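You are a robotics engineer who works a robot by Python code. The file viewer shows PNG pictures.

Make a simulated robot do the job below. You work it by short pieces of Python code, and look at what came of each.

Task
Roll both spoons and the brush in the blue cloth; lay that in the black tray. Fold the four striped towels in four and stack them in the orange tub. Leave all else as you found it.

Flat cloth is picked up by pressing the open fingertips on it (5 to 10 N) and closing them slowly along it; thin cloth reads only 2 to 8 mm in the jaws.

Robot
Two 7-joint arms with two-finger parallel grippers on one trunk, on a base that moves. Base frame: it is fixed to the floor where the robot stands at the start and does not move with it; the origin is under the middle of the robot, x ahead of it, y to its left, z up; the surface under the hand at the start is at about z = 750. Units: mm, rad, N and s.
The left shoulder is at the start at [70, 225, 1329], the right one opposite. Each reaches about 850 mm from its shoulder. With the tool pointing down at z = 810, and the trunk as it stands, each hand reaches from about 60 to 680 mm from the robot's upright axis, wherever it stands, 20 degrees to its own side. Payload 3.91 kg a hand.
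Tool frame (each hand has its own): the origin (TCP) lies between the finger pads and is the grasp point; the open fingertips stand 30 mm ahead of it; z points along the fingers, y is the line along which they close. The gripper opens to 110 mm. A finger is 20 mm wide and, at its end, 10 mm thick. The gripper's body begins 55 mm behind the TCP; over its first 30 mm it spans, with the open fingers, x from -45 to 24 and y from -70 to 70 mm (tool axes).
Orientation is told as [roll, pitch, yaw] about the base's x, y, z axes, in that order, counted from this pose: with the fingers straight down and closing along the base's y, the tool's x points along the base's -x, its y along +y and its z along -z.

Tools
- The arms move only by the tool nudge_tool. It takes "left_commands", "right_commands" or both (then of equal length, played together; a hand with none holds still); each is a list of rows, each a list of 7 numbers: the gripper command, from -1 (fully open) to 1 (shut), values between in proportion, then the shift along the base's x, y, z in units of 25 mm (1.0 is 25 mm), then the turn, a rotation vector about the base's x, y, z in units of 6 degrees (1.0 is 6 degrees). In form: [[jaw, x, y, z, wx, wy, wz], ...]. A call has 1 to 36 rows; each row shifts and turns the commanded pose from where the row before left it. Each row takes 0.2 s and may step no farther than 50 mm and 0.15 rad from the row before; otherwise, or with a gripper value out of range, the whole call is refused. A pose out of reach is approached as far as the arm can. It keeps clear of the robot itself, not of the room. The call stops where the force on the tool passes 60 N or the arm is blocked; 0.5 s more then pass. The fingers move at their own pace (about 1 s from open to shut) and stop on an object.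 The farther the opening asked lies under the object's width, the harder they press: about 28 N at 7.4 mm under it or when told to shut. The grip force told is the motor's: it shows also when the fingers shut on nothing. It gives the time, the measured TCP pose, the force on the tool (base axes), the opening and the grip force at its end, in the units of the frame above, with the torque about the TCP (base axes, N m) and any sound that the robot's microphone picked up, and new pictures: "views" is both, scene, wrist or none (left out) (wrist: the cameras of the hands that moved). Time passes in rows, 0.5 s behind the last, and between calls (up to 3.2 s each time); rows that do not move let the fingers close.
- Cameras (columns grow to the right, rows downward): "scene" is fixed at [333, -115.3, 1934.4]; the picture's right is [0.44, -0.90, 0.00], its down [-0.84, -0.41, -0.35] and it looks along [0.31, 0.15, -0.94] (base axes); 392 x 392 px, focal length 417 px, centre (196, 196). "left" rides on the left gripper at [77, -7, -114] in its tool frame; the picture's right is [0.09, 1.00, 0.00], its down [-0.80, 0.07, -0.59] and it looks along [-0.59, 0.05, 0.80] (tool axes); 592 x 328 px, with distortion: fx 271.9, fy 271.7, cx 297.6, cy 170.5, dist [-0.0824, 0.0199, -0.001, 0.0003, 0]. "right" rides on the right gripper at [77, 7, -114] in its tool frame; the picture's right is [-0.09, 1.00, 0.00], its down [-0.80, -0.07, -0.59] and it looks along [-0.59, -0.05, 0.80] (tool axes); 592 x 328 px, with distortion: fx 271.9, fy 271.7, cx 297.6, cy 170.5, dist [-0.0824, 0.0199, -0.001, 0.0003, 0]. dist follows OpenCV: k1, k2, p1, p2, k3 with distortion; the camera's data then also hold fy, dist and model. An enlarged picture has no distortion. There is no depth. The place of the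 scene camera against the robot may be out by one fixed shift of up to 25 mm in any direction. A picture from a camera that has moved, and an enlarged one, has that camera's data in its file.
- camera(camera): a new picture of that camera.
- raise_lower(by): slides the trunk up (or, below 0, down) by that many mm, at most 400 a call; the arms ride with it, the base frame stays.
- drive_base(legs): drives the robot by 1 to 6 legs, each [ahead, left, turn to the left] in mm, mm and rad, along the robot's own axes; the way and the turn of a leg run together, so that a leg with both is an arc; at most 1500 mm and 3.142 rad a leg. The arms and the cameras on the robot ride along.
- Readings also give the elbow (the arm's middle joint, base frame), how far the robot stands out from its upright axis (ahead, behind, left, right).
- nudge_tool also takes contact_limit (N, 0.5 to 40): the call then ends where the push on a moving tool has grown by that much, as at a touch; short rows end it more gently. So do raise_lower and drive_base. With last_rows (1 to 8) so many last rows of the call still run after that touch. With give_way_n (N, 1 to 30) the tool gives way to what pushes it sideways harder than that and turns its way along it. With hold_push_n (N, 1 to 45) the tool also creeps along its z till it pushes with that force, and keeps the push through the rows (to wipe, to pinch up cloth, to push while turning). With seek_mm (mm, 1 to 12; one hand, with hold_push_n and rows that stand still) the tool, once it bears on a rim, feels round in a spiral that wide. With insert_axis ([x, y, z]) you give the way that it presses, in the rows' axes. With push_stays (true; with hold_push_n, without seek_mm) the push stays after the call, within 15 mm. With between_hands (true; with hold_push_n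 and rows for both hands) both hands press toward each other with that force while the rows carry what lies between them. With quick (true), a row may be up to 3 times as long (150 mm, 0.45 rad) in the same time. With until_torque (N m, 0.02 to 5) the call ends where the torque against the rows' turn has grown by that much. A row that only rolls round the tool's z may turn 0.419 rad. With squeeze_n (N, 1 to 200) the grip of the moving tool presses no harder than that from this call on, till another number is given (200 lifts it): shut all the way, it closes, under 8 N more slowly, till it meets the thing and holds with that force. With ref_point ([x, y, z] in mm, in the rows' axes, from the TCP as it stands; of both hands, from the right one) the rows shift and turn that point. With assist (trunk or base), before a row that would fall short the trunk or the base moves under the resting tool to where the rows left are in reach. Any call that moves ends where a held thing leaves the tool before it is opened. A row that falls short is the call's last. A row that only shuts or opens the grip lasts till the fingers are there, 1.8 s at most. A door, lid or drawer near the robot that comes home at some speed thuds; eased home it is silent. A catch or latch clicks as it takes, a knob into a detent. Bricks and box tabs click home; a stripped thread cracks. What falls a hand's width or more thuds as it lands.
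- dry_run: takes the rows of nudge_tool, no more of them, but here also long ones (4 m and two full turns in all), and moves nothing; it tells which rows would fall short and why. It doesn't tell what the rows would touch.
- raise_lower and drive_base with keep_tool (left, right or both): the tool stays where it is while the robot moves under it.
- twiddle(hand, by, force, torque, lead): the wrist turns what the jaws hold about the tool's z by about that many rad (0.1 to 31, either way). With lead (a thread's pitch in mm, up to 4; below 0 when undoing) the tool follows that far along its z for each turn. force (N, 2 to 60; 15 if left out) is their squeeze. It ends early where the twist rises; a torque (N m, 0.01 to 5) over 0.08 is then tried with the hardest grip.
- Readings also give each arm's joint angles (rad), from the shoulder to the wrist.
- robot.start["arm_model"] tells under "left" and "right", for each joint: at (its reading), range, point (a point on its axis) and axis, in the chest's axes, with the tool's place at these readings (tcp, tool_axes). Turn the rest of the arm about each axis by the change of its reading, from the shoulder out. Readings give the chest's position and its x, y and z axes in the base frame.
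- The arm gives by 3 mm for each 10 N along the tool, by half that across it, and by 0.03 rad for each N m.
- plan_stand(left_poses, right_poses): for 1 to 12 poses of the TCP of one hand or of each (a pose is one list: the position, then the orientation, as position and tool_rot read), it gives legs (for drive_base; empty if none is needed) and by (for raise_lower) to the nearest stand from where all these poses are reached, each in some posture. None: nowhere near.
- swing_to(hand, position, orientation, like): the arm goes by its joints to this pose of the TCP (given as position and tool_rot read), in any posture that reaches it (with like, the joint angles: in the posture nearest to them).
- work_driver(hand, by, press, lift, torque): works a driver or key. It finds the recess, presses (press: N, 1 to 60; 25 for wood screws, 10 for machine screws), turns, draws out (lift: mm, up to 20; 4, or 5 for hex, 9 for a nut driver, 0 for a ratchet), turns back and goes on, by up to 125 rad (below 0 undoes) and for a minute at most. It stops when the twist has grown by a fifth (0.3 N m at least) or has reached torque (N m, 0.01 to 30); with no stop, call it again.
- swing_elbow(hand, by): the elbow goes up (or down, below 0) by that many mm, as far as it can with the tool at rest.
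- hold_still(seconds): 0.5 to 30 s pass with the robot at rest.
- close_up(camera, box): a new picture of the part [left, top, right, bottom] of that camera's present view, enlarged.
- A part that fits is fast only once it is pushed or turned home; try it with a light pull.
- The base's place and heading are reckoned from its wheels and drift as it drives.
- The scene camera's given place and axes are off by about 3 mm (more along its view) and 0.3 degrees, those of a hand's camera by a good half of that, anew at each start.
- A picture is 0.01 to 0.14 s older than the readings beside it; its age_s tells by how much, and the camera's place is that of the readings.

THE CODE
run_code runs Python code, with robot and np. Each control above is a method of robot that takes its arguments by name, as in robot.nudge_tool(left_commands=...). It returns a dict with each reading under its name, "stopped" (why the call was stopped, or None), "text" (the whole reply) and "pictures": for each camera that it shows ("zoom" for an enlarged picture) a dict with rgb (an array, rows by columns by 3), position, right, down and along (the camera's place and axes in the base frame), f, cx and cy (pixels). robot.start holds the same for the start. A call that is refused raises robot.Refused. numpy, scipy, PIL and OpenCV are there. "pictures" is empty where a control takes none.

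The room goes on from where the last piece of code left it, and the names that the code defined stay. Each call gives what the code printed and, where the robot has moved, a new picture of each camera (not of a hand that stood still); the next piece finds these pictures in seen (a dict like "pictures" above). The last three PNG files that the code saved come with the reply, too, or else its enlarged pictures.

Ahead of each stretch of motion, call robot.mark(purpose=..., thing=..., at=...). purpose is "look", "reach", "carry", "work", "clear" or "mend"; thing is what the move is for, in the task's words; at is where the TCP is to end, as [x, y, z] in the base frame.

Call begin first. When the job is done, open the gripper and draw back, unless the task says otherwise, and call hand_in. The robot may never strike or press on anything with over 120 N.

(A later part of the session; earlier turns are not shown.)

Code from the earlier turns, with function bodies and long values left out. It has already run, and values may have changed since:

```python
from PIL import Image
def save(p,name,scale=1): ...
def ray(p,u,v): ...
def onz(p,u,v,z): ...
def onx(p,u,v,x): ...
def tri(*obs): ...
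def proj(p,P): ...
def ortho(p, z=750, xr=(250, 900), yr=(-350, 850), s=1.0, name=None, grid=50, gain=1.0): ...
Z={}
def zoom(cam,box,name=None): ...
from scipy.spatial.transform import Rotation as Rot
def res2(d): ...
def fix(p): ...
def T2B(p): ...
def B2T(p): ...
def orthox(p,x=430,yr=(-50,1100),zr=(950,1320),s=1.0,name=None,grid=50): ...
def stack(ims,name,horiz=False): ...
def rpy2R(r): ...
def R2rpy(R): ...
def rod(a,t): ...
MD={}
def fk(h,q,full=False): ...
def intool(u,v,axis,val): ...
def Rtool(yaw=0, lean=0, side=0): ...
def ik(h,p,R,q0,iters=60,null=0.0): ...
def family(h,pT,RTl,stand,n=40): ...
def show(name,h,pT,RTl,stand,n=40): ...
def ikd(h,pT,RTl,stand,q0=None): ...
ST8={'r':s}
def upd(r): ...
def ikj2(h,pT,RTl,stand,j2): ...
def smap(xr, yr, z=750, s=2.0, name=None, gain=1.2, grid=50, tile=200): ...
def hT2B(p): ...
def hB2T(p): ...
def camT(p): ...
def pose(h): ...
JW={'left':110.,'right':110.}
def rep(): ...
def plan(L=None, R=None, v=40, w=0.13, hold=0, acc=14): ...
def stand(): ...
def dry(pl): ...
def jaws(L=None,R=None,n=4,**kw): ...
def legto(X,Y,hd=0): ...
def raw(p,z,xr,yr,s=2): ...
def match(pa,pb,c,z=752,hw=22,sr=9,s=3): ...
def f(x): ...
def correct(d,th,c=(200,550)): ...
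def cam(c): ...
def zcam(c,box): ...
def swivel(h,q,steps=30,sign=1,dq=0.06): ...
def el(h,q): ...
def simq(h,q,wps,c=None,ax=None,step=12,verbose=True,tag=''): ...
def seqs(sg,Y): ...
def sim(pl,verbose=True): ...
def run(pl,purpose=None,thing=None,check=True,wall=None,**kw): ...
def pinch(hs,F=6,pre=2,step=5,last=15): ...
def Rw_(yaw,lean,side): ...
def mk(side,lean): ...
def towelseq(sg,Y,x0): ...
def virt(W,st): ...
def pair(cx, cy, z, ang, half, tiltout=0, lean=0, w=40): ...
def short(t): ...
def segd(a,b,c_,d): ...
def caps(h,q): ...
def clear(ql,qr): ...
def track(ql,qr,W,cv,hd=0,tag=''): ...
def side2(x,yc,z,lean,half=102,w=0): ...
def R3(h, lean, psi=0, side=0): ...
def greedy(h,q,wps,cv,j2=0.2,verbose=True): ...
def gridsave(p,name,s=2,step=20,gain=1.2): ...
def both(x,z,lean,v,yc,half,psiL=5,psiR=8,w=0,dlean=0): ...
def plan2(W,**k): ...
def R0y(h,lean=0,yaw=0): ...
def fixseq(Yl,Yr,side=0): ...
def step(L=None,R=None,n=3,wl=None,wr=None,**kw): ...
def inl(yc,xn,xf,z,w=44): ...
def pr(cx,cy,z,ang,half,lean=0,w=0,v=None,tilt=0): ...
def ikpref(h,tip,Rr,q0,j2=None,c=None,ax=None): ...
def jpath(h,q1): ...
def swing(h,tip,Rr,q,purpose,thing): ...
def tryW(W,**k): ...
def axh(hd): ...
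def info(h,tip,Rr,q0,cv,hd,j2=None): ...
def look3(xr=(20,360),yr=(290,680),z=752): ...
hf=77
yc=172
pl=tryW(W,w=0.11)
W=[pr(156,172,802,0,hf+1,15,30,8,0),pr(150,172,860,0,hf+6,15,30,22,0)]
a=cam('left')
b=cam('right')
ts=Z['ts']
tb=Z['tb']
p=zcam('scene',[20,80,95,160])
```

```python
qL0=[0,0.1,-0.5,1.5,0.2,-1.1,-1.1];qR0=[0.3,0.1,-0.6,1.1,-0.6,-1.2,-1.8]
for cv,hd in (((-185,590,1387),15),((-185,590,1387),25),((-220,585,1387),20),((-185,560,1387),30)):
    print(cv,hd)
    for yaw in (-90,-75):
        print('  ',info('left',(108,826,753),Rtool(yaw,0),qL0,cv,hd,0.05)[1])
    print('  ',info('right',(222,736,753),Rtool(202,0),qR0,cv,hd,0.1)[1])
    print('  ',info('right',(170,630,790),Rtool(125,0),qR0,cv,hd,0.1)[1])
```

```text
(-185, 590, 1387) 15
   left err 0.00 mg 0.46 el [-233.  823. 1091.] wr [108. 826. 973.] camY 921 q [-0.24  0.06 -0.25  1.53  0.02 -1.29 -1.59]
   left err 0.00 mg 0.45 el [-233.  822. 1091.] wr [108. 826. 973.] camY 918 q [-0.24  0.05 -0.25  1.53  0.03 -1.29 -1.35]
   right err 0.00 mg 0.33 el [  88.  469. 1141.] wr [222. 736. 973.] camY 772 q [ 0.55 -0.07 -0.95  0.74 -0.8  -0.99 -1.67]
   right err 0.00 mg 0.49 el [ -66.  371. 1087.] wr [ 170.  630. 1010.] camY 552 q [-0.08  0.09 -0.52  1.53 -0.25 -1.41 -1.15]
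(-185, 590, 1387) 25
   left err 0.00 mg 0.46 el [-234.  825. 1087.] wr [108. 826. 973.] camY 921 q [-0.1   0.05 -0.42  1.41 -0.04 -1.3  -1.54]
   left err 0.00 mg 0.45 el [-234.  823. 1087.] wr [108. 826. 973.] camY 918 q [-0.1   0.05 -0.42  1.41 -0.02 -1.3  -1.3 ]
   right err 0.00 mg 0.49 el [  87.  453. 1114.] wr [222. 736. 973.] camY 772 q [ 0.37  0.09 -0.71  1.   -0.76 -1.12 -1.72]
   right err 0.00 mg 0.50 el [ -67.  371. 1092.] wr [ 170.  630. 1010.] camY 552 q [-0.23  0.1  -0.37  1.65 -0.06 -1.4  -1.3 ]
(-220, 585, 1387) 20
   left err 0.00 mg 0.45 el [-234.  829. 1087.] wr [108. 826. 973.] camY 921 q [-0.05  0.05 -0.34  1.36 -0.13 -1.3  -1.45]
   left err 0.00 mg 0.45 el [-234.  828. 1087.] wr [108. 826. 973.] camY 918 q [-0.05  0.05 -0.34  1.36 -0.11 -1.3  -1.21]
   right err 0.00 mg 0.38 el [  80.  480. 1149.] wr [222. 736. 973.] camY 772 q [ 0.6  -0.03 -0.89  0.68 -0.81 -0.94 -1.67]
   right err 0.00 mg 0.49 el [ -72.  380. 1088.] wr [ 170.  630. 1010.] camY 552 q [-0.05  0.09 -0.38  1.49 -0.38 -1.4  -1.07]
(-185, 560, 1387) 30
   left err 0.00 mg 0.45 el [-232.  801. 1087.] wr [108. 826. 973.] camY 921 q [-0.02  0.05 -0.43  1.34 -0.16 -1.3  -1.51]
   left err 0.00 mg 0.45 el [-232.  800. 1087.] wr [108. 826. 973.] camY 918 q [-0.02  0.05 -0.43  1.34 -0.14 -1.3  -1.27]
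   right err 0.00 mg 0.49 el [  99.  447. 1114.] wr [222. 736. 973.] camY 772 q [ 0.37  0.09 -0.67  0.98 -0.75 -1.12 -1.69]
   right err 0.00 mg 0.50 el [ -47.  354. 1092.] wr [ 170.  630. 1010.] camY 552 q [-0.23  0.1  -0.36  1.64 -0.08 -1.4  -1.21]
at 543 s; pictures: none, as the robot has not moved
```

```python
SV=(-192,565,1387,26)
WL=virt([((55,826,875),Rtool(-90,0),36)],SV);WR=virt([((222,736,845),Rtool(202,0),36)],SV)
print(WL[0][0],WR[0][0])
qL,e=ikpref('left',WL[0][0],WL[0][1],qL0,0.06);print(qL.round(2),e);jpath('left',qL)
r=swing('left',WL[0][0],WL[0][1],qL,'reach','grey striped towel');rep()
pl=plan(R=[((235,150,840),Rtool(90,10),0,25),((257,168,800),Rtool(90,8),0,18),((257,166,784),Rtool(90,8),0,8)])
print(sim(pl));print(dry(pl))
```

```text
[163.2713054  290.78398044 873.9       ] [273.91650792 136.68453476 843.9       ]
[-0.32  0.07 -0.25  1.95 -0.27 -1.62 -1.49] 7.342333959606788e-05
   tip [147. 255. 861.] z [ 0.26  0.   -0.96] elbow [-150.  520. 1121.]
   tip [159. 256. 868.] z [ 0.23  0.01 -0.97] elbow [-156.  497. 1111.]
   tip [168. 261. 872.] z [ 0.18  0.01 -0.98] elbow [-161.  474. 1104.]
   tip [172. 269. 875.] z [ 0.13  0.01 -0.99] elbow [-167.  451. 1099.]
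   tip [170. 279. 876.] z [ 0.07  0.01 -1.  ] elbow [-172.  427. 1096.]
   tip [163. 291. 874.] z [ 0.  0. -1.] elbow [-177.  403. 1095.]
t 544.2 stopped None chestT [-169.  162. 1386.]
left tip [163.  291.3 873.2] z [ 0. -0. -1.] F [-1.1, -0.2, 1.7] w 30.4 g 0.1 el [-180.  402. 1097.] q [-0.33  0.06 -0.24  1.96 -0.3  -1.62 -1.47]
right tip [150.2  89.2 860.4] z [ 0.26 -0.   -0.97] F [-2.1, -0.7, 1.3] w 28.0 g 0.0 el [  80. -211. 1199.] q [ 0.78  0.58 -1.62  1.9  -1.1  -1.02  1.08]
right rows 11 maxerr 0.4 margin 0.3 elbowY -211.0 -91.0 elbowZmin 1185.0 qend [ 0.83  0.15 -1.58  1.12 -0.97 -0.68  0.74]
{'right': (np.float64(0.39543309325710285), np.float64(-90.8096463226855), np.float64(167.96720758241398))}
every row is in reach
at 544 s; pictures: scene, left
```

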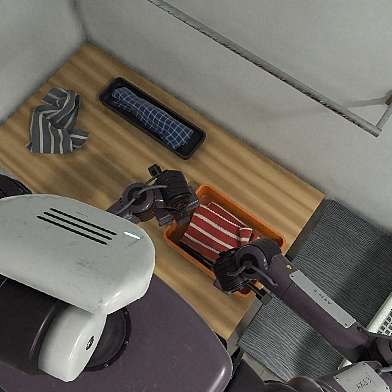

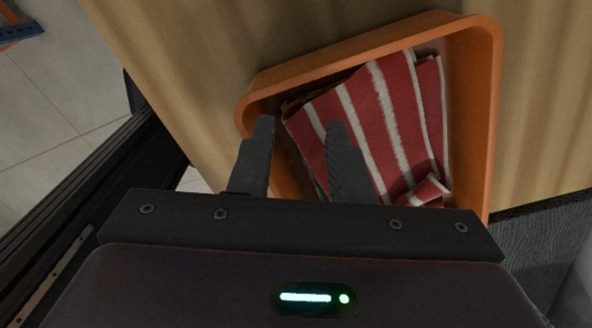

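```python
pl=plan(R=[((235,150,842),Rtool(90,10),0,25),((257,170,803),Rtool(90,8),0,18),((257,167,782),Rtool(90,8),0,8),((257,148,783),None,0,7),((257,122,792),None,0,7),((257,100,802),None,0,7),((250,92,835),None,0,14)])
r=run(pl,'work','red striped towel');rep()
a=cam('left');b=cam('right')
Image.fromarray(np.vstack([a['rgb'],b['rgb']])).resize((1184,1312)).save('b.png')
smap((90,330),(0,330),z=778,s=2.7,name='a.png',grid=20)
```

```text
t 549.3 stopped None chestT [-168.  162. 1386.]
left tip [163.1 290.7 873.8] z [ 0. -0. -1.] F [-1.1, -0.3, 1.5] w 30.4 g 0.0 el [-180.  403. 1097.] q [-0.33  0.07 -0.24  1.96 -0.3  -1.62 -1.47]
right tip [250.5  91.6 835.2] z [ 0.14 -0.   -0.99] F [-0.5, -0.3, 0.5] w 0.0 g 21.3 el [ 113. -175. 1210.] q [ 0.89  0.44 -1.53  1.49 -1.11 -0.7   0.86]
at 549 s; pictures: scene, right, b.png, a.png
```

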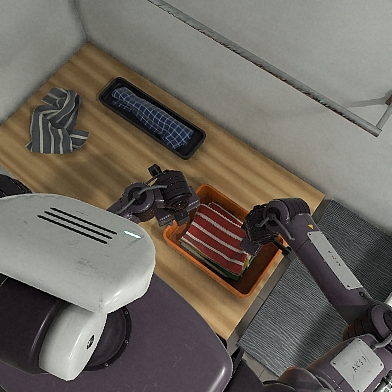

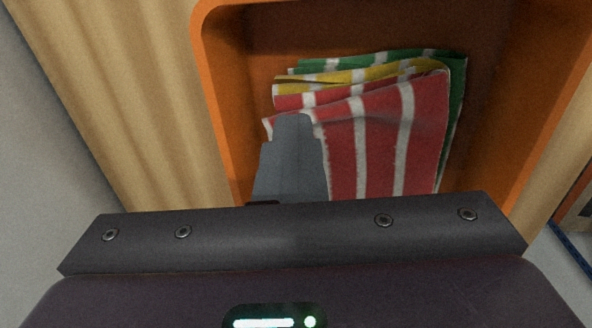

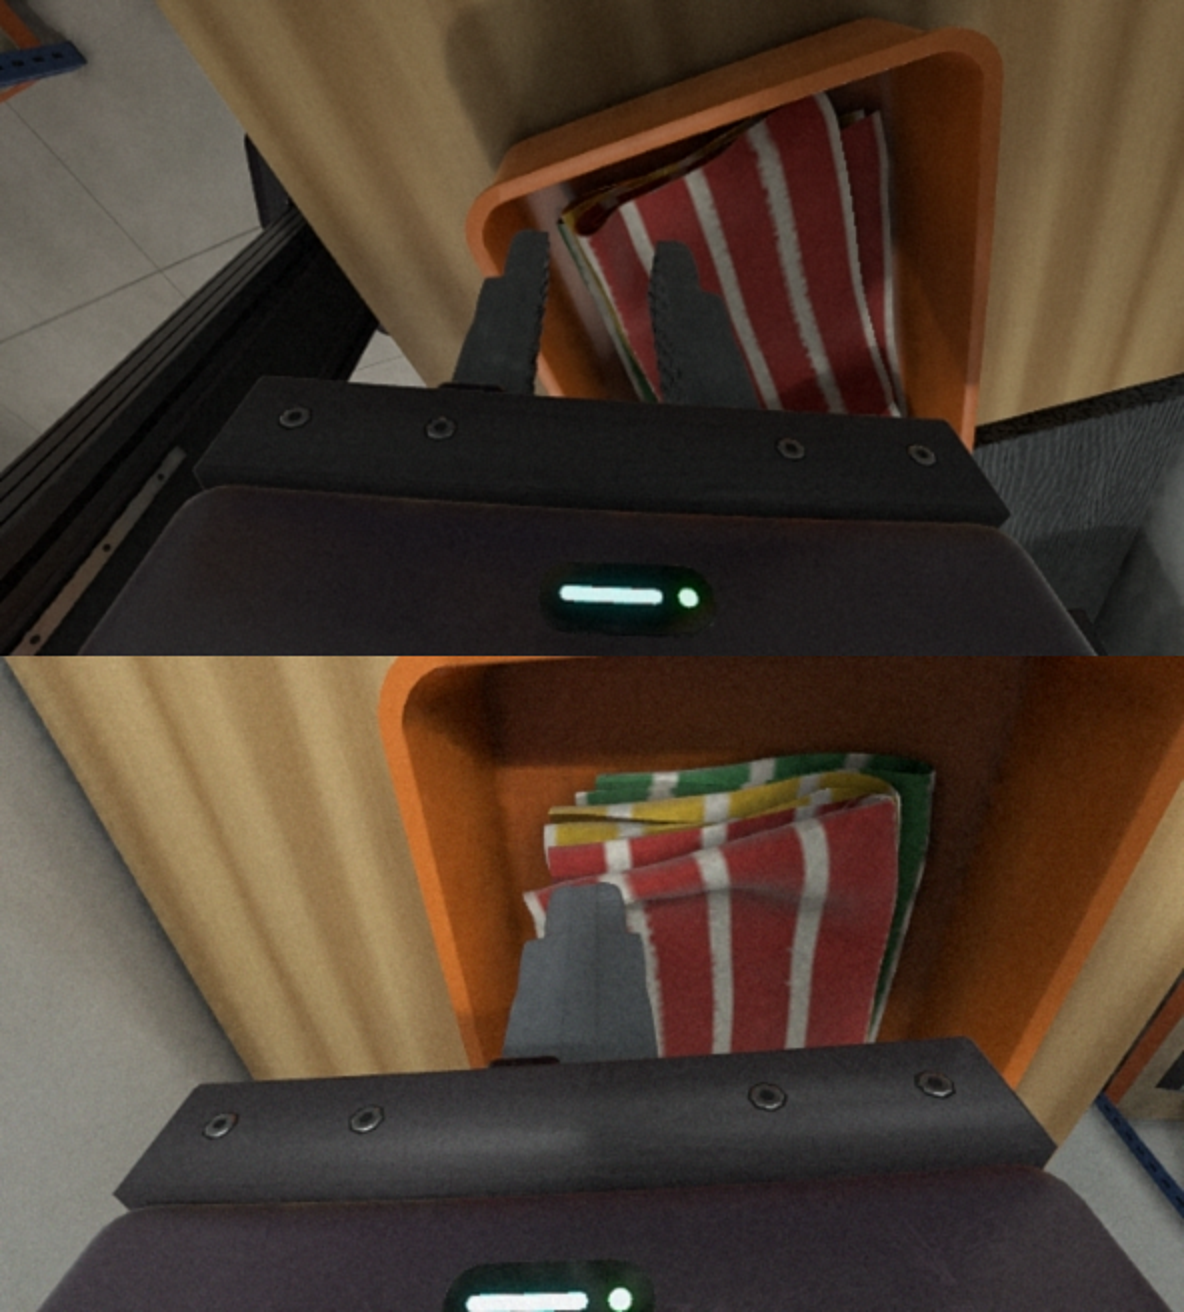

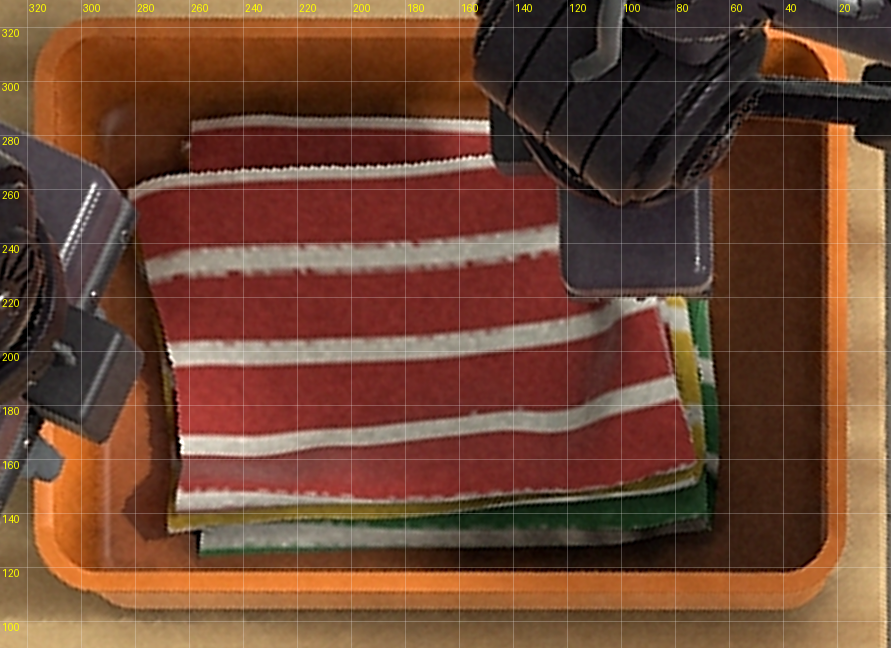

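```python
WR=virt([((225,728,880),Rtool(202,0),36)],SV)
qR,e=ikpref('right',WR[0][0],WR[0][1],qR0,0.15);print(qR.round(2),e);jpath('right',qR)
ql=np.array(ST8['r']['left_joint angles']);qr=np.array(ST8['r']['right_joint angles'])
print([round(clear(ql,qr+(qR-qr)*t)) for t in np.linspace(0,1,6)])
pl=plan(R=[((262,105,870),Rtool(125,4),30),WR[0]]);print(sim(pl));print(dry(pl))
```

```text
[ 0.13 -0.06 -0.49  1.5   0.09 -1.64 -2.67] 0.0018016871383002655
   tip [248.  92. 837.] z [ 0.14 -0.   -0.99] elbow [ 112. -174. 1210.]
   tip [289. 187. 871.] z [ 0.32  0.16 -0.93] elbow [  93. -146. 1175.]
   tip [326. 227. 910.] z [ 0.44  0.18 -0.88] elbow [  66. -118. 1145.]
   tip [346. 215. 927.] z [ 0.45  0.09 -0.89] elbow [  32.  -90. 1120.]
   tip [332. 173. 913.] z [ 0.3   0.   -0.95] elbow [  -6.  -62. 1102.]
   tip [274. 128. 879.] z [ 0. -0. -1.] elbow [ -48.  -35. 1092.]
[89, 35, 9, 10, 37, 67]
right rows 14 maxerr 0.4 margin 0.24 elbowY -173.0 -119.0 elbowZmin 1210.0 qend [ 1.18  0.25 -1.74  1.32 -1.21 -0.3  -0.45]
{'right': (np.float64(0.40035397713448806), np.float64(-119.35054123761174), np.float64(127.92980850850478))}
every row is in reach
at 549 s; pictures: scene
```

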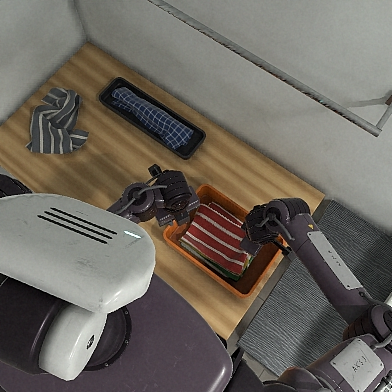

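```python
c,ax=stand()
qa,_=simq('right',qr,[(np.array((262,105,870)),Rtool(125,4)),WR[0][:2]],verbose=False)
for q in swivel('right',qa,steps=45,sign=-1,dq=0.08)[::4]:
    e=ax@fk('right',q,True)[2][3]+c;lo,hi=MD['right']['rng'].T
    tips=np.array([ax@(lambda o:o[0]+30*o[1][:,2])(fk('right',qr+(q-qr)*t))+c for t in np.linspace(0,1,9)])
    print(e.round(),q.round(2),'mg',np.minimum(q-lo,hi-q).min().round(2),'clr',min(round(clear(ql,qr+(q-qr)*t)) for t in np.linspace(0,1,9)),'zmin',tips[:,2].min().round(),'max',tips.max(0).round())
```

```text
[ 164. -121. 1264.] [ 1.15  0.25 -1.69  1.31 -1.24 -0.33 -0.48] mg 0.23 clr 67 zmin 837.0 max [274. 128. 879.]
[ 147. -123. 1233.] [ 1.02  0.26 -1.49  1.28 -1.34 -0.49 -0.57] mg 0.13 clr 67 zmin 837.0 max [274. 128. 879.]
[ 128. -120. 1205.] [ 0.89  0.25 -1.28  1.25 -1.42 -0.65 -0.65] mg 0.04 clr 67 zmin 837.0 max [274. 128. 879.]
at 549 s; pictures: none, as the robot has not moved
```

```python
for q in swivel('right',qR,steps=45,sign=1,dq=0.08)[::4]:
    e=ax@fk('right',q,True)[2][3]+c;lo,hi=MD['right']['rng'].T
    tips=np.array([ax@(lambda o:o[0]+30*o[1][:,2])(fk('right',qr+(q-qr)*t))+c for t in np.linspace(0,1,9)])
    print(e.round(),q.round(2),'mg',np.minimum(q-lo,hi-q).min().round(2),'clr',min(round(clear(ql,qr+(q-qr)*t)) for t in np.linspace(0,1,9)),'zmin',tips[:,2].min().round(),'max',tips.max(0).round())
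```

```text
[ -47.  -35. 1092.] [ 0.13 -0.06 -0.5   1.5   0.15 -1.64 -2.72] mg 0.28 clr 5 zmin 837.0 max [349. 227. 927.]
[ -43.  -35. 1093.] [ 0.15 -0.06 -0.56  1.48  0.4  -1.65 -2.91] mg 0.09 clr 5 zmin 837.0 max [360. 228. 930.]
at 549 s; pictures: none, as the robot has not moved
```

```python
cand=[]
for q in swivel('right',qR,steps=45,sign=-1,dq=0.08)[::4]:
    e=ax@fk('right',q,True)[2][3]+c;lo,hi=MD['right']['rng'].T
    tips=np.array([ax@(lambda o:o[0]+30*o[1][:,2])(fk('right',qr+(q-qr)*t))+c for t in np.linspace(0,1,9)])
    cand.append(q);print(e.round(),q.round(2),'mg',np.minimum(q-lo,hi-q).min().round(2),'clr',min(round(clear(ql,qr+(q-qr)*t)) for t in np.linspace(0,1,9)),'zmin',tips[:,2].min().round(),'max',tips.max(0).round())
```

```text
[ -48.  -35. 1092.] [ 0.13 -0.07 -0.47  1.5   0.02 -1.64 -2.62] mg 0.34 clr 6 zmin 837.0 max [344. 227. 926.]
[ -48.  -33. 1093.] [ 0.13 -0.08 -0.42  1.49 -0.23 -1.65 -2.43] mg 0.33 clr 9 zmin 837.0 max [335. 224. 925.]
[ -44.  -29. 1094.] [ 0.14 -0.09 -0.36  1.47 -0.47 -1.65 -2.24] mg 0.31 clr 15 zmin 837.0 max [329. 220. 923.]
[ -36.  -25. 1096.] [ 0.16 -0.11 -0.31  1.44 -0.72 -1.65 -2.04] mg 0.29 clr 22 zmin 837.0 max [324. 213. 922.]
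[ -26.  -21. 1099.] [ 0.2  -0.13 -0.26  1.39 -0.95 -1.65 -1.84] mg 0.28 clr 31 zmin 837.0 max [321. 204. 921.]
[ -13.  -17. 1103.] [ 0.25 -0.14 -0.23  1.33 -1.19 -1.66 -1.64] mg 0.26 clr 41 zmin 837.0 max [318. 192. 919.]
[   2.  -15. 1109.] [ 0.3  -0.15 -0.21  1.26 -1.41 -1.65 -1.43] mg 0.06 clr 52 zmin 837.0 max [316. 177. 916.]
at 549 s; pictures: none, as the robot has not moved
```

```python
WR=virt([((222,730,862),Rtool(202,0),36)],SV)
pl=plan(R=[((262,105,858),Rtool(125,4),30),WR[0]]);r=run(pl,'reach','grey striped towel');rep();print(r['stands out'])
leg=legto(-195,560,26);print(leg)
# where elbow and camera pass during the arc
x,y,th=ST8['r']['robot x, y, heading']
pts={'Lelbow':np.array(ST8['r']['left_elbow'],float),'Relbow':np.array(ST8['r']['right_elbow'],float),'Lcam':hT2B(pose('left')[0]+pose('left')[1]@np.array([95,0,-135])),'base':np.array([x,y,0])}
for t in (0.25,0.5,0.75,1):
    d=leg[2]*t;V=np.array([[np.sin(d),-(1-np.cos(d))],[1-np.cos(d),np.sin(d)]])/d;o=np.array([x,y,0])+Rot.from_euler('z',th).apply([*(V@np.array(leg[:2])*t),0])
    print(t,{k:hB2T(o+Rot.from_euler('z',d).apply(p-np.array([x,y,0]))).round().tolist() for k,p in pts.items()})
```

```text
t 552.3 stopped None chestT [-168.  163. 1386.]
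left tip [163.2 291.2 873.6] z [ 0. -0. -1.] F [-1.2, -0.3, 1.4] w 30.4 g 0.0 el [-180.  403. 1097.] q [-0.34  0.07 -0.24  1.96 -0.3  -1.62 -1.47]
right tip [271.8 131.8 860.8] z [-0.  0. -1.] F [-0.6, -2.0, 0.1] w 36.8 g 0.1 el [ 168. -114. 1266.] q [ 1.17  0.23 -1.78  1.3  -1.17 -0.3  -0.46]
[550.0, 260.0, 300.0, 350.0]
[68.5853592011122, 394.5994830990328, 0.45554471705114374]
0.25 {'Lelbow': [-196.0, 500.0, 1097.0], 'Relbow': [209.0, 26.0, 1266.0], 'Lcam': [190.0, 518.0, 1008.0], 'base': [-162.0, 263.0, 0.0]}
0.5 {'Lelbow': [-222.0, 595.0, 1097.0], 'Relbow': [233.0, 170.0, 1266.0], 'Lcam': [159.0, 656.0, 1008.0], 'base': [-162.0, 363.0, 0.0]}
0.75 {'Lelbow': [-259.0, 686.0, 1097.0], 'Relbow': [242.0, 316.0, 1266.0], 'Lcam': [112.0, 790.0, 1008.0], 'base': [-173.0, 462.0, 0.0]}
1 {'Lelbow': [-306.0, 772.0, 1097.0], 'Relbow': [233.0, 461.0, 1266.0], 'Lcam': [51.0, 918.0, 1008.0], 'base': [-195.0, 560.0, 0.0]}
at 552 s; pictures: scene, right
```

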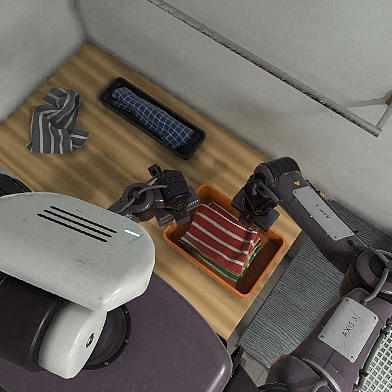

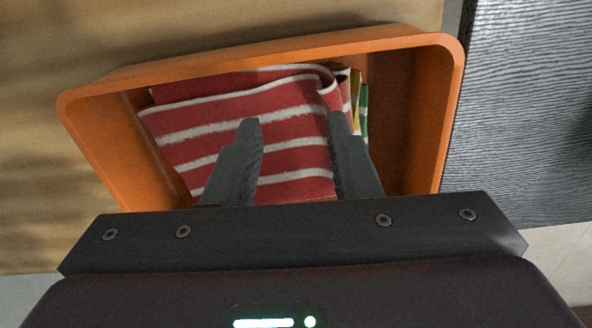

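```python
robot.mark(purpose='reach',thing='grey striped towel',at=hT2B([220,725,892]).round().tolist())
r=upd(robot.drive_base(legs=[leg]));rep()
a=cam('left');b=cam('right');Z['gl']=a;Z['gr']=b
Image.fromarray(np.vstack([a['rgb'],b['rgb']])).resize((1184,1312)).save('b.png')
IA=ortho(a,z=753,xr=(40,380),yr=(650,980),s=2,grid=20,gain=1.7);IB=ortho(b,z=753,xr=(40,380),yr=(650,980),s=2,grid=20,gain=1.5)
Image.fromarray(np.hstack([np.array(IA),np.array(IB)])).save('a.png')
```

```text
t 555.5 stopped None chestT [-186.  564. 1386.]
left tip [ 58.6 821.7 873.5] z [ 0. -0. -1.] F [-0.7, -0.8, 0.9] w 30.4 g 0.1 el [-300.  776. 1096.] q [-0.34  0.07 -0.24  1.96 -0.3  -1.62 -1.47]
right tip [224.4 724.3 860.4] z [-0. -0. -1.] F [-0.6, -0.6, 0.8] w 36.8 g 0.1 el [ 235.  458. 1265.] q [ 1.17  0.23 -1.78  1.3  -1.17 -0.3  -0.46]
at 555 s; pictures: scene, right, left, b.png, a.png
```

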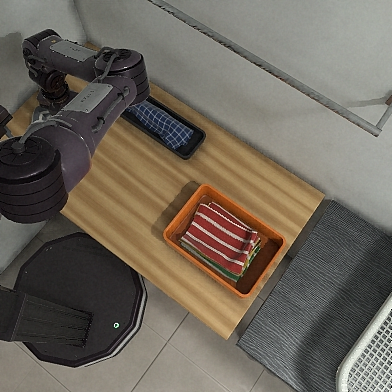

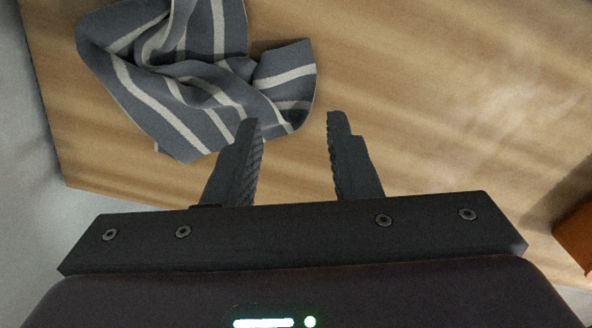

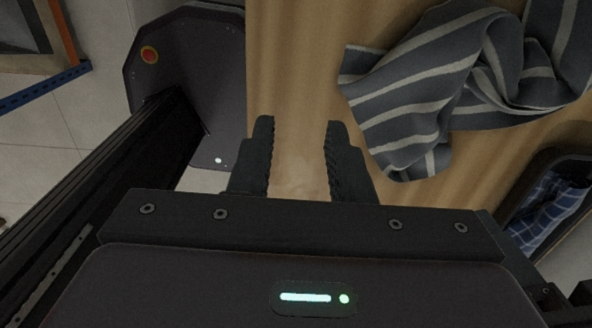

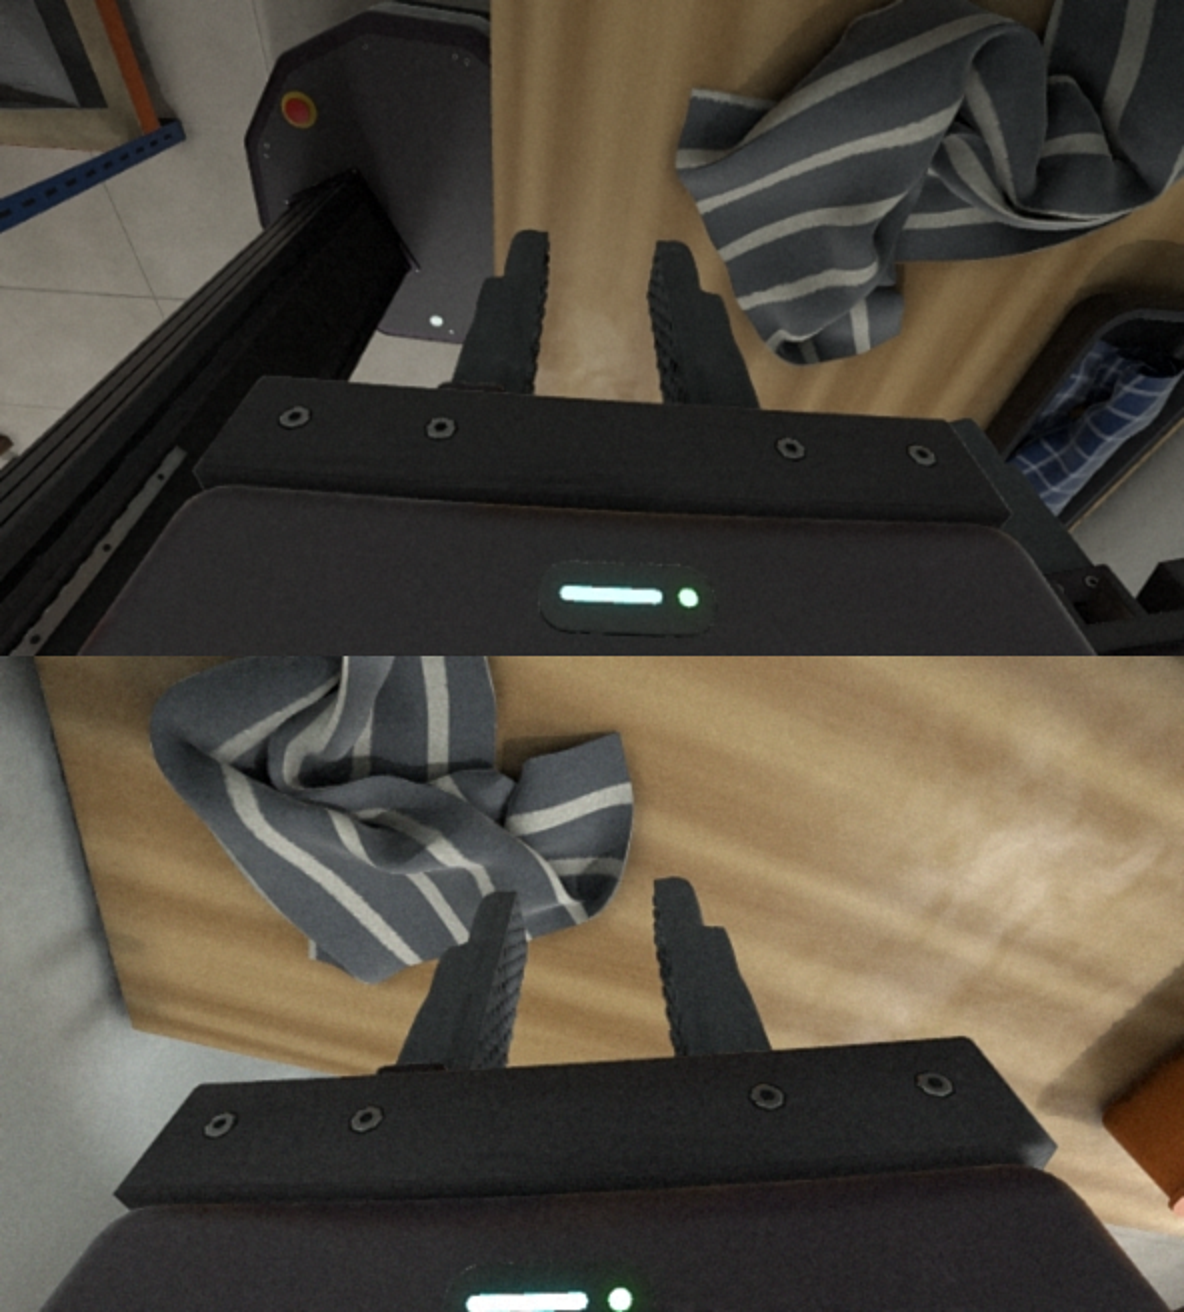

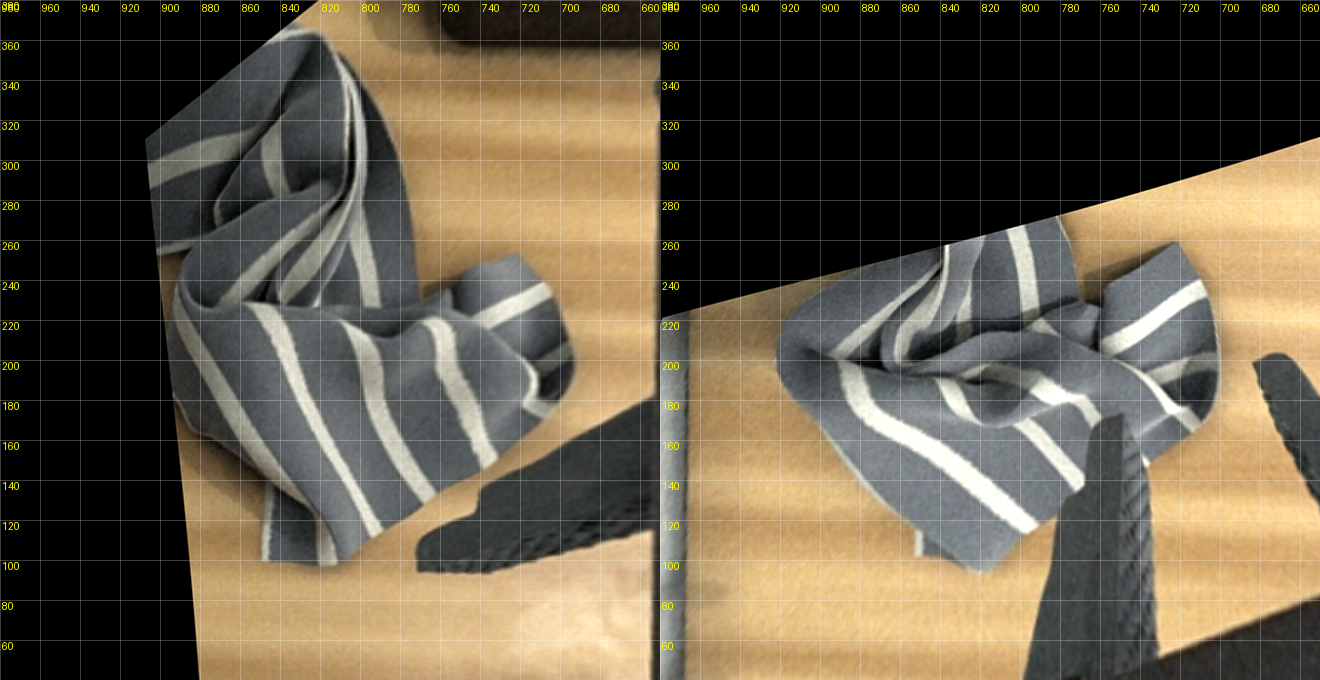

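```python
correct((12,4),0);rep()
za=zcam('left',[325,15,445,125]);zb=zcam('right',[225,20,345,140]);Z['za']=za;Z['zb']=zb
IA=ortho(za,z=753,xr=(60,180),yr=(750,880),s=5,grid=10,gain=1.9);IB=ortho(zb,z=753,xr=(150,270),yr=(680,810),s=5,grid=10,gain=1.5)
Image.fromarray(np.hstack([np.array(IA),np.array(IB)])).save('a.png')
Image.fromarray(np.vstack([np.clip(za['rgb']*1.9,0,255).astype(np.uint8),np.clip(zb['rgb']*1.5,0,255).astype(np.uint8)])).resize((1184,1312),Image.LANCZOS).save('b.png')
```

```text
t 555.5 stopped None chestT [-198.  560. 1386.]
left tip [ 46.6 817.7 873.5] z [ 0. -0. -1.] F [-0.7, -0.8, 0.9] w 30.4 g 0.1 el [-312.  772. 1096.] q [-0.34  0.07 -0.24  1.96 -0.3  -1.62 -1.47]
right tip [212.4 720.3 860.4] z [-0. -0. -1.] F [-0.6, -0.6, 0.8] w 36.8 g 0.1 el [ 223.  454. 1265.] q [ 1.17  0.23 -1.78  1.3  -1.17 -0.3  -0.46]
at 555 s; pictures: a.png, b.png
```

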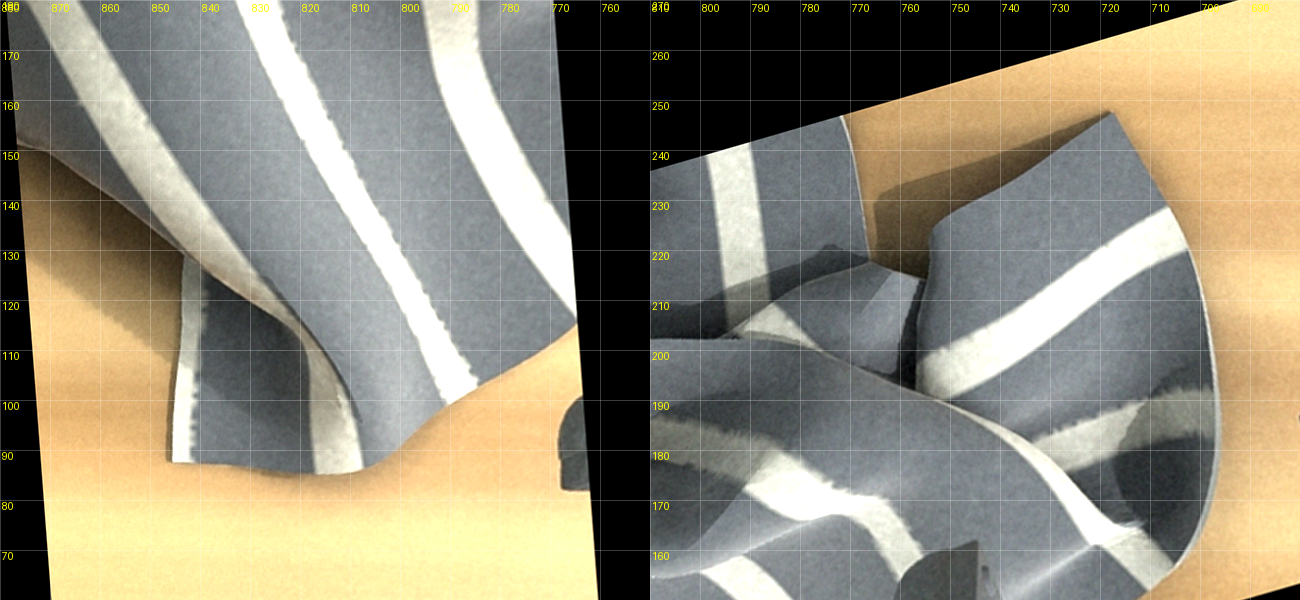

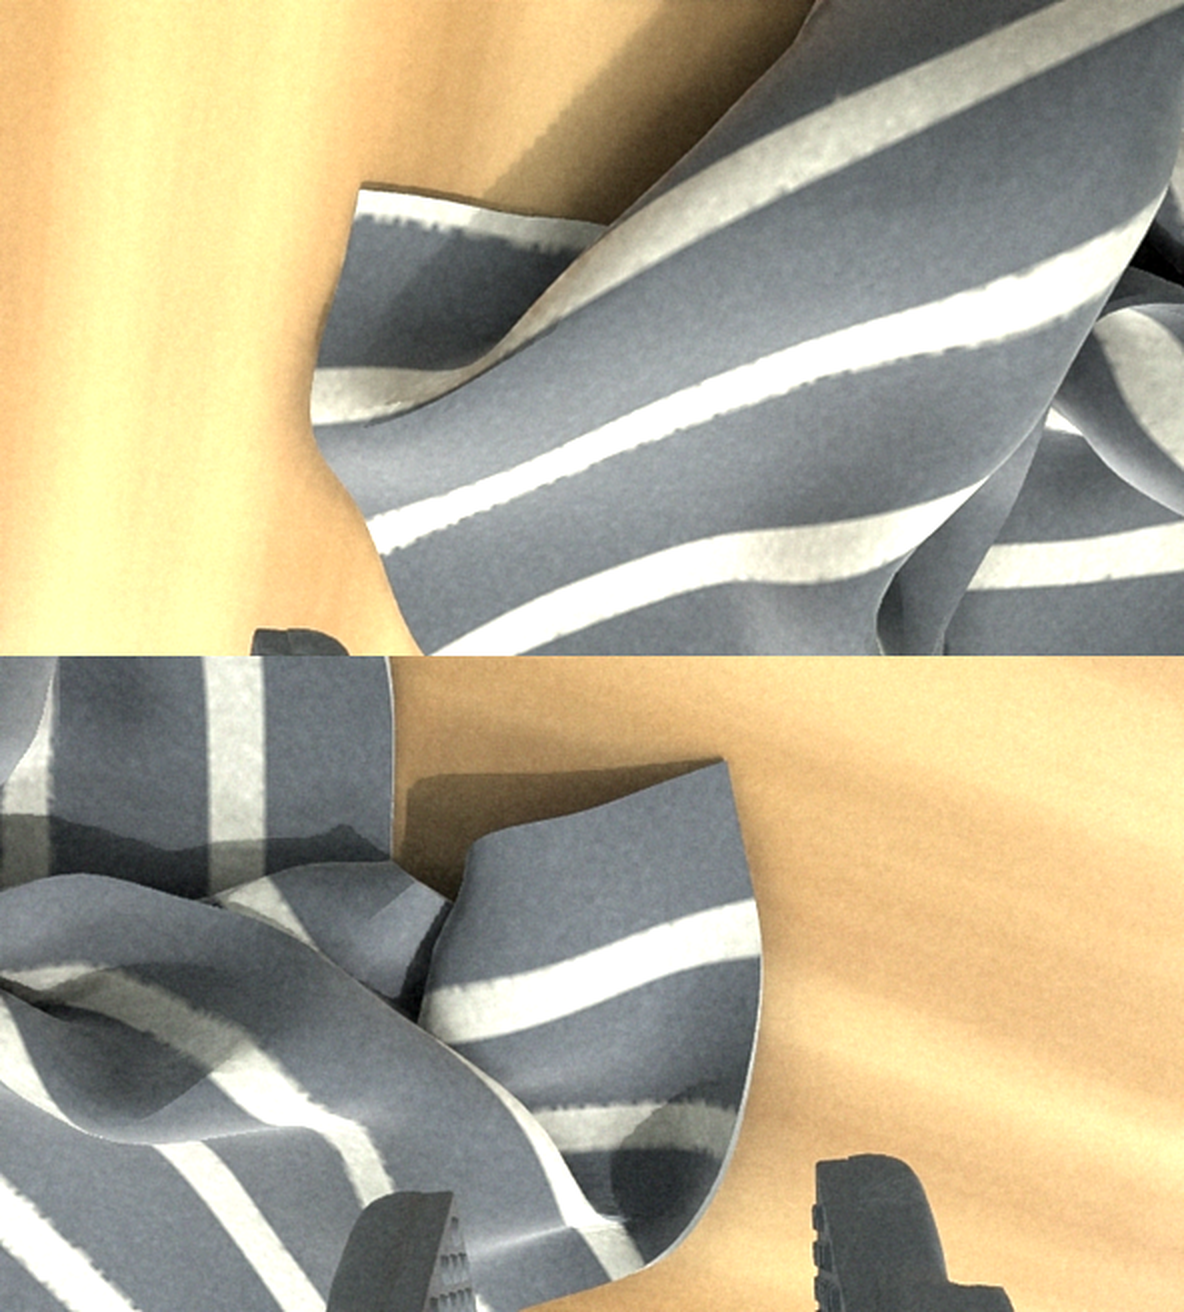

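```python
pl=plan(R=[((217.5,725.5,800),Rtool(210,0),35,22),((217.5,725.5,772),Rtool(210,0),35,10)])
print(sim(pl));r=run(pl,'reach','grey striped towel');rep()
zb2=zcam('right',[200,30,400,170]);gridsave(zb2,'b.png',gain=1.6)
ortho(zb2,z=753,xr=(170,280),yr=(680,790),s=6,grid=10,gain=1.5,name='a.png')
```

```text
right rows 7 maxerr 0.3 margin 0.3 elbowY 456.0 491.0 elbowZmin 1229.0 qend [ 1.04  0.07 -1.91  0.92 -0.96 -0.21 -0.77]
{'right': (np.float64(0.3373010582216791), np.float64(491.08665617865006), np.float64(725.4622962033549))}
t 557.1 stopped None chestT [-197.  560. 1386.]
left tip [ 46.6 817.4 873.6] z [ 0. -0. -1.] F [-0.8, -0.8, 0.6] w 30.4 g 0.0 el [-311.  772. 1096.] q [-0.34  0.07 -0.24  1.96 -0.3  -1.62 -1.47]
right tip [217.9 725.4 772.3] z [ 0. -0. -1.] F [0.9, -1.1, 2.1] w 36.8 g 0.0 el [ 192.  487. 1228.] q [ 1.04  0.08 -1.9   0.96 -0.96 -0.23 -0.76]
at 557 s; pictures: scene, right, b.png, a.png
```

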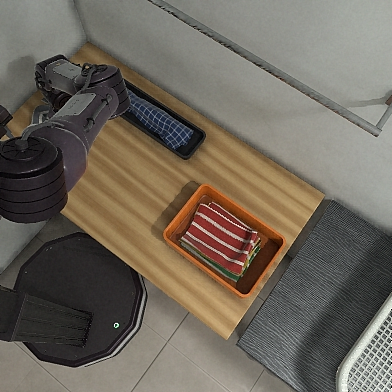

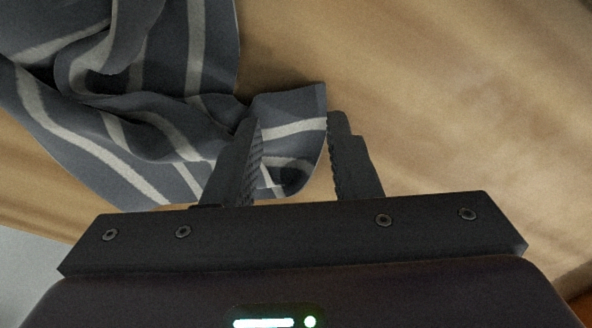

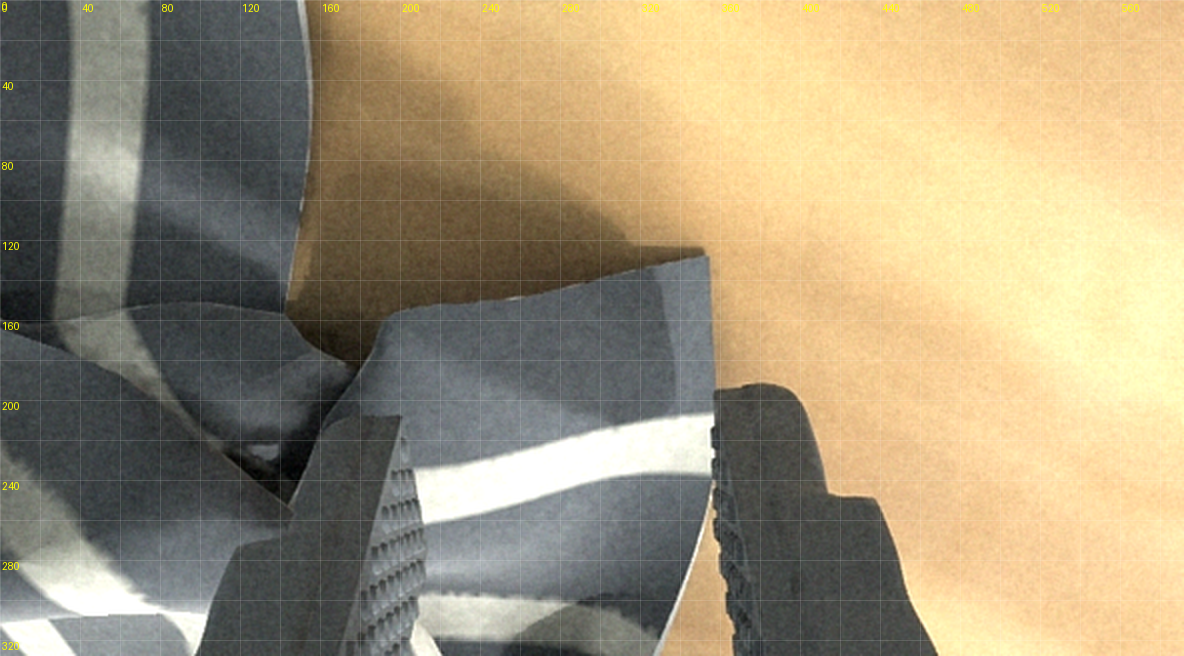

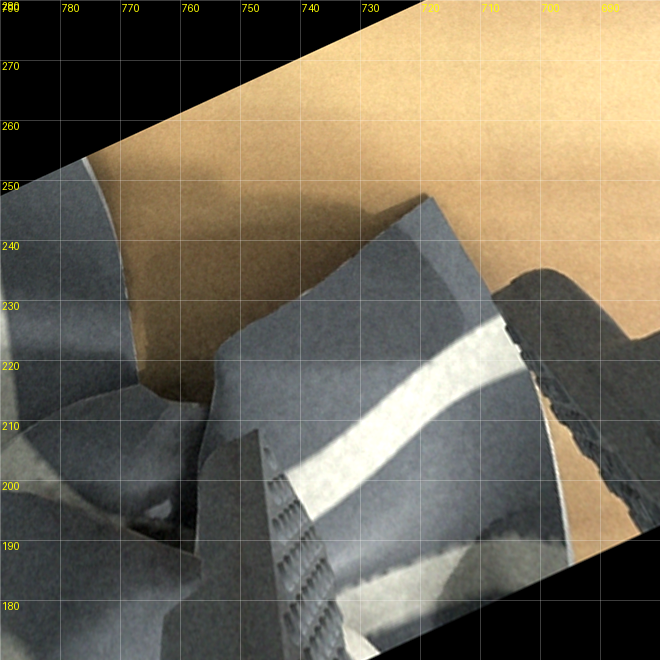

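```python
JW['right']=36
pl=plan(R=[((217,727,757),Rtool(210,0),36,8)]);r=run(pl,'reach','grey striped towel')
r=pinch(['right'],F=7,step=5,last=14);rep()
zb2=zcam('right',[200,40,400,180]);gridsave(zb2,'b.png',gain=1.6)
```

```text
t 561.1 stopped None chestT [-198.  560. 1386.]
left tip [ 46.6 817.4 873.6] z [ 0. -0. -1.] F [-0.8, -0.7, 0.5] w 30.4 g 0.1 el [-311.  772. 1096.] q [-0.33  0.07 -0.24  1.96 -0.3  -1.62 -1.47]
right tip [216.6 727.9 753.1] z [-0.01  0.01 -1.  ] F [-0.2, -0.6, 6.1] w 0.0 g 22.2 el [ 180.  496. 1218.] q [ 1.    0.04 -1.92  0.85 -0.92 -0.2  -0.81]
at 561 s; pictures: scene, right, b.png
```

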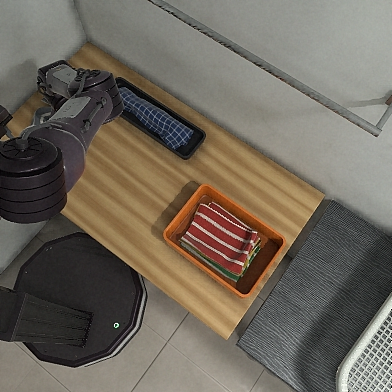

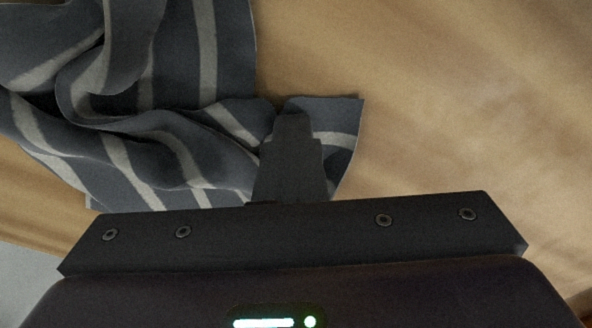

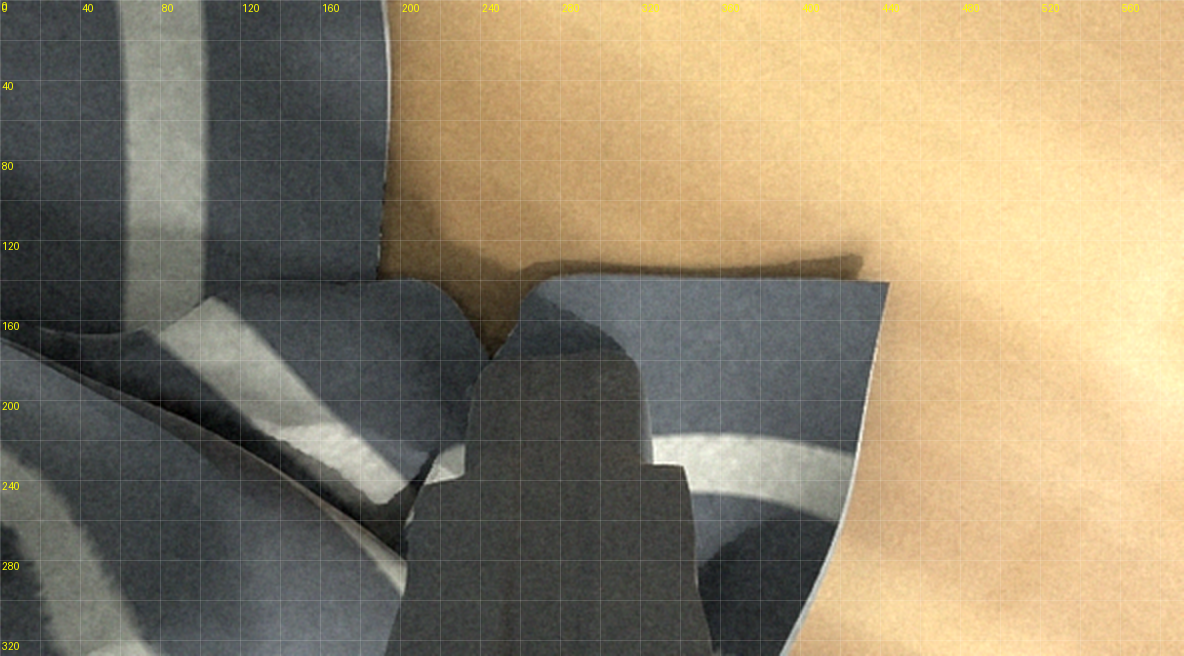

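```python
pl=plan(R=[((217,727,764),Rtool(210,0),0,6),((224,714,778),Rtool(210,0),36,7)],hold=1);r=run(pl,'mend','grey striped towel');rep()
zb3=zcam('right',[200,30,400,170]);gridsave(zb3,'b.png',gain=1.6)
ortho(zb3,z=753,xr=(170,290),yr=(660,790),s=6,grid=10,gain=1.5,name='a.png')
za2=zcam('left',[360,90,500,200]);gridsave(za2,'c.png',gain=1.9)
```

```text
t 562.5 stopped None chestT [-197.  559. 1386.]
left tip [ 46.8 817.  873.7] z [ 0. -0. -1.] F [-0.8, -0.7, 0.5] w 30.4 g 0.1 el [-311.  772. 1096.] q [-0.34  0.07 -0.24  1.96 -0.3  -1.62 -1.47]
right tip [224.6 712.8 775.9] z [ 0.   -0.01 -1.  ] F [-1.2, -0.3, 0.7] w 36.0 g 0.0 el [ 198.  476. 1232.] q [ 1.05  0.12 -1.9   0.99 -0.98 -0.24 -0.77]
at 563 s; pictures: scene, right, b.png, a.png, c.png
```

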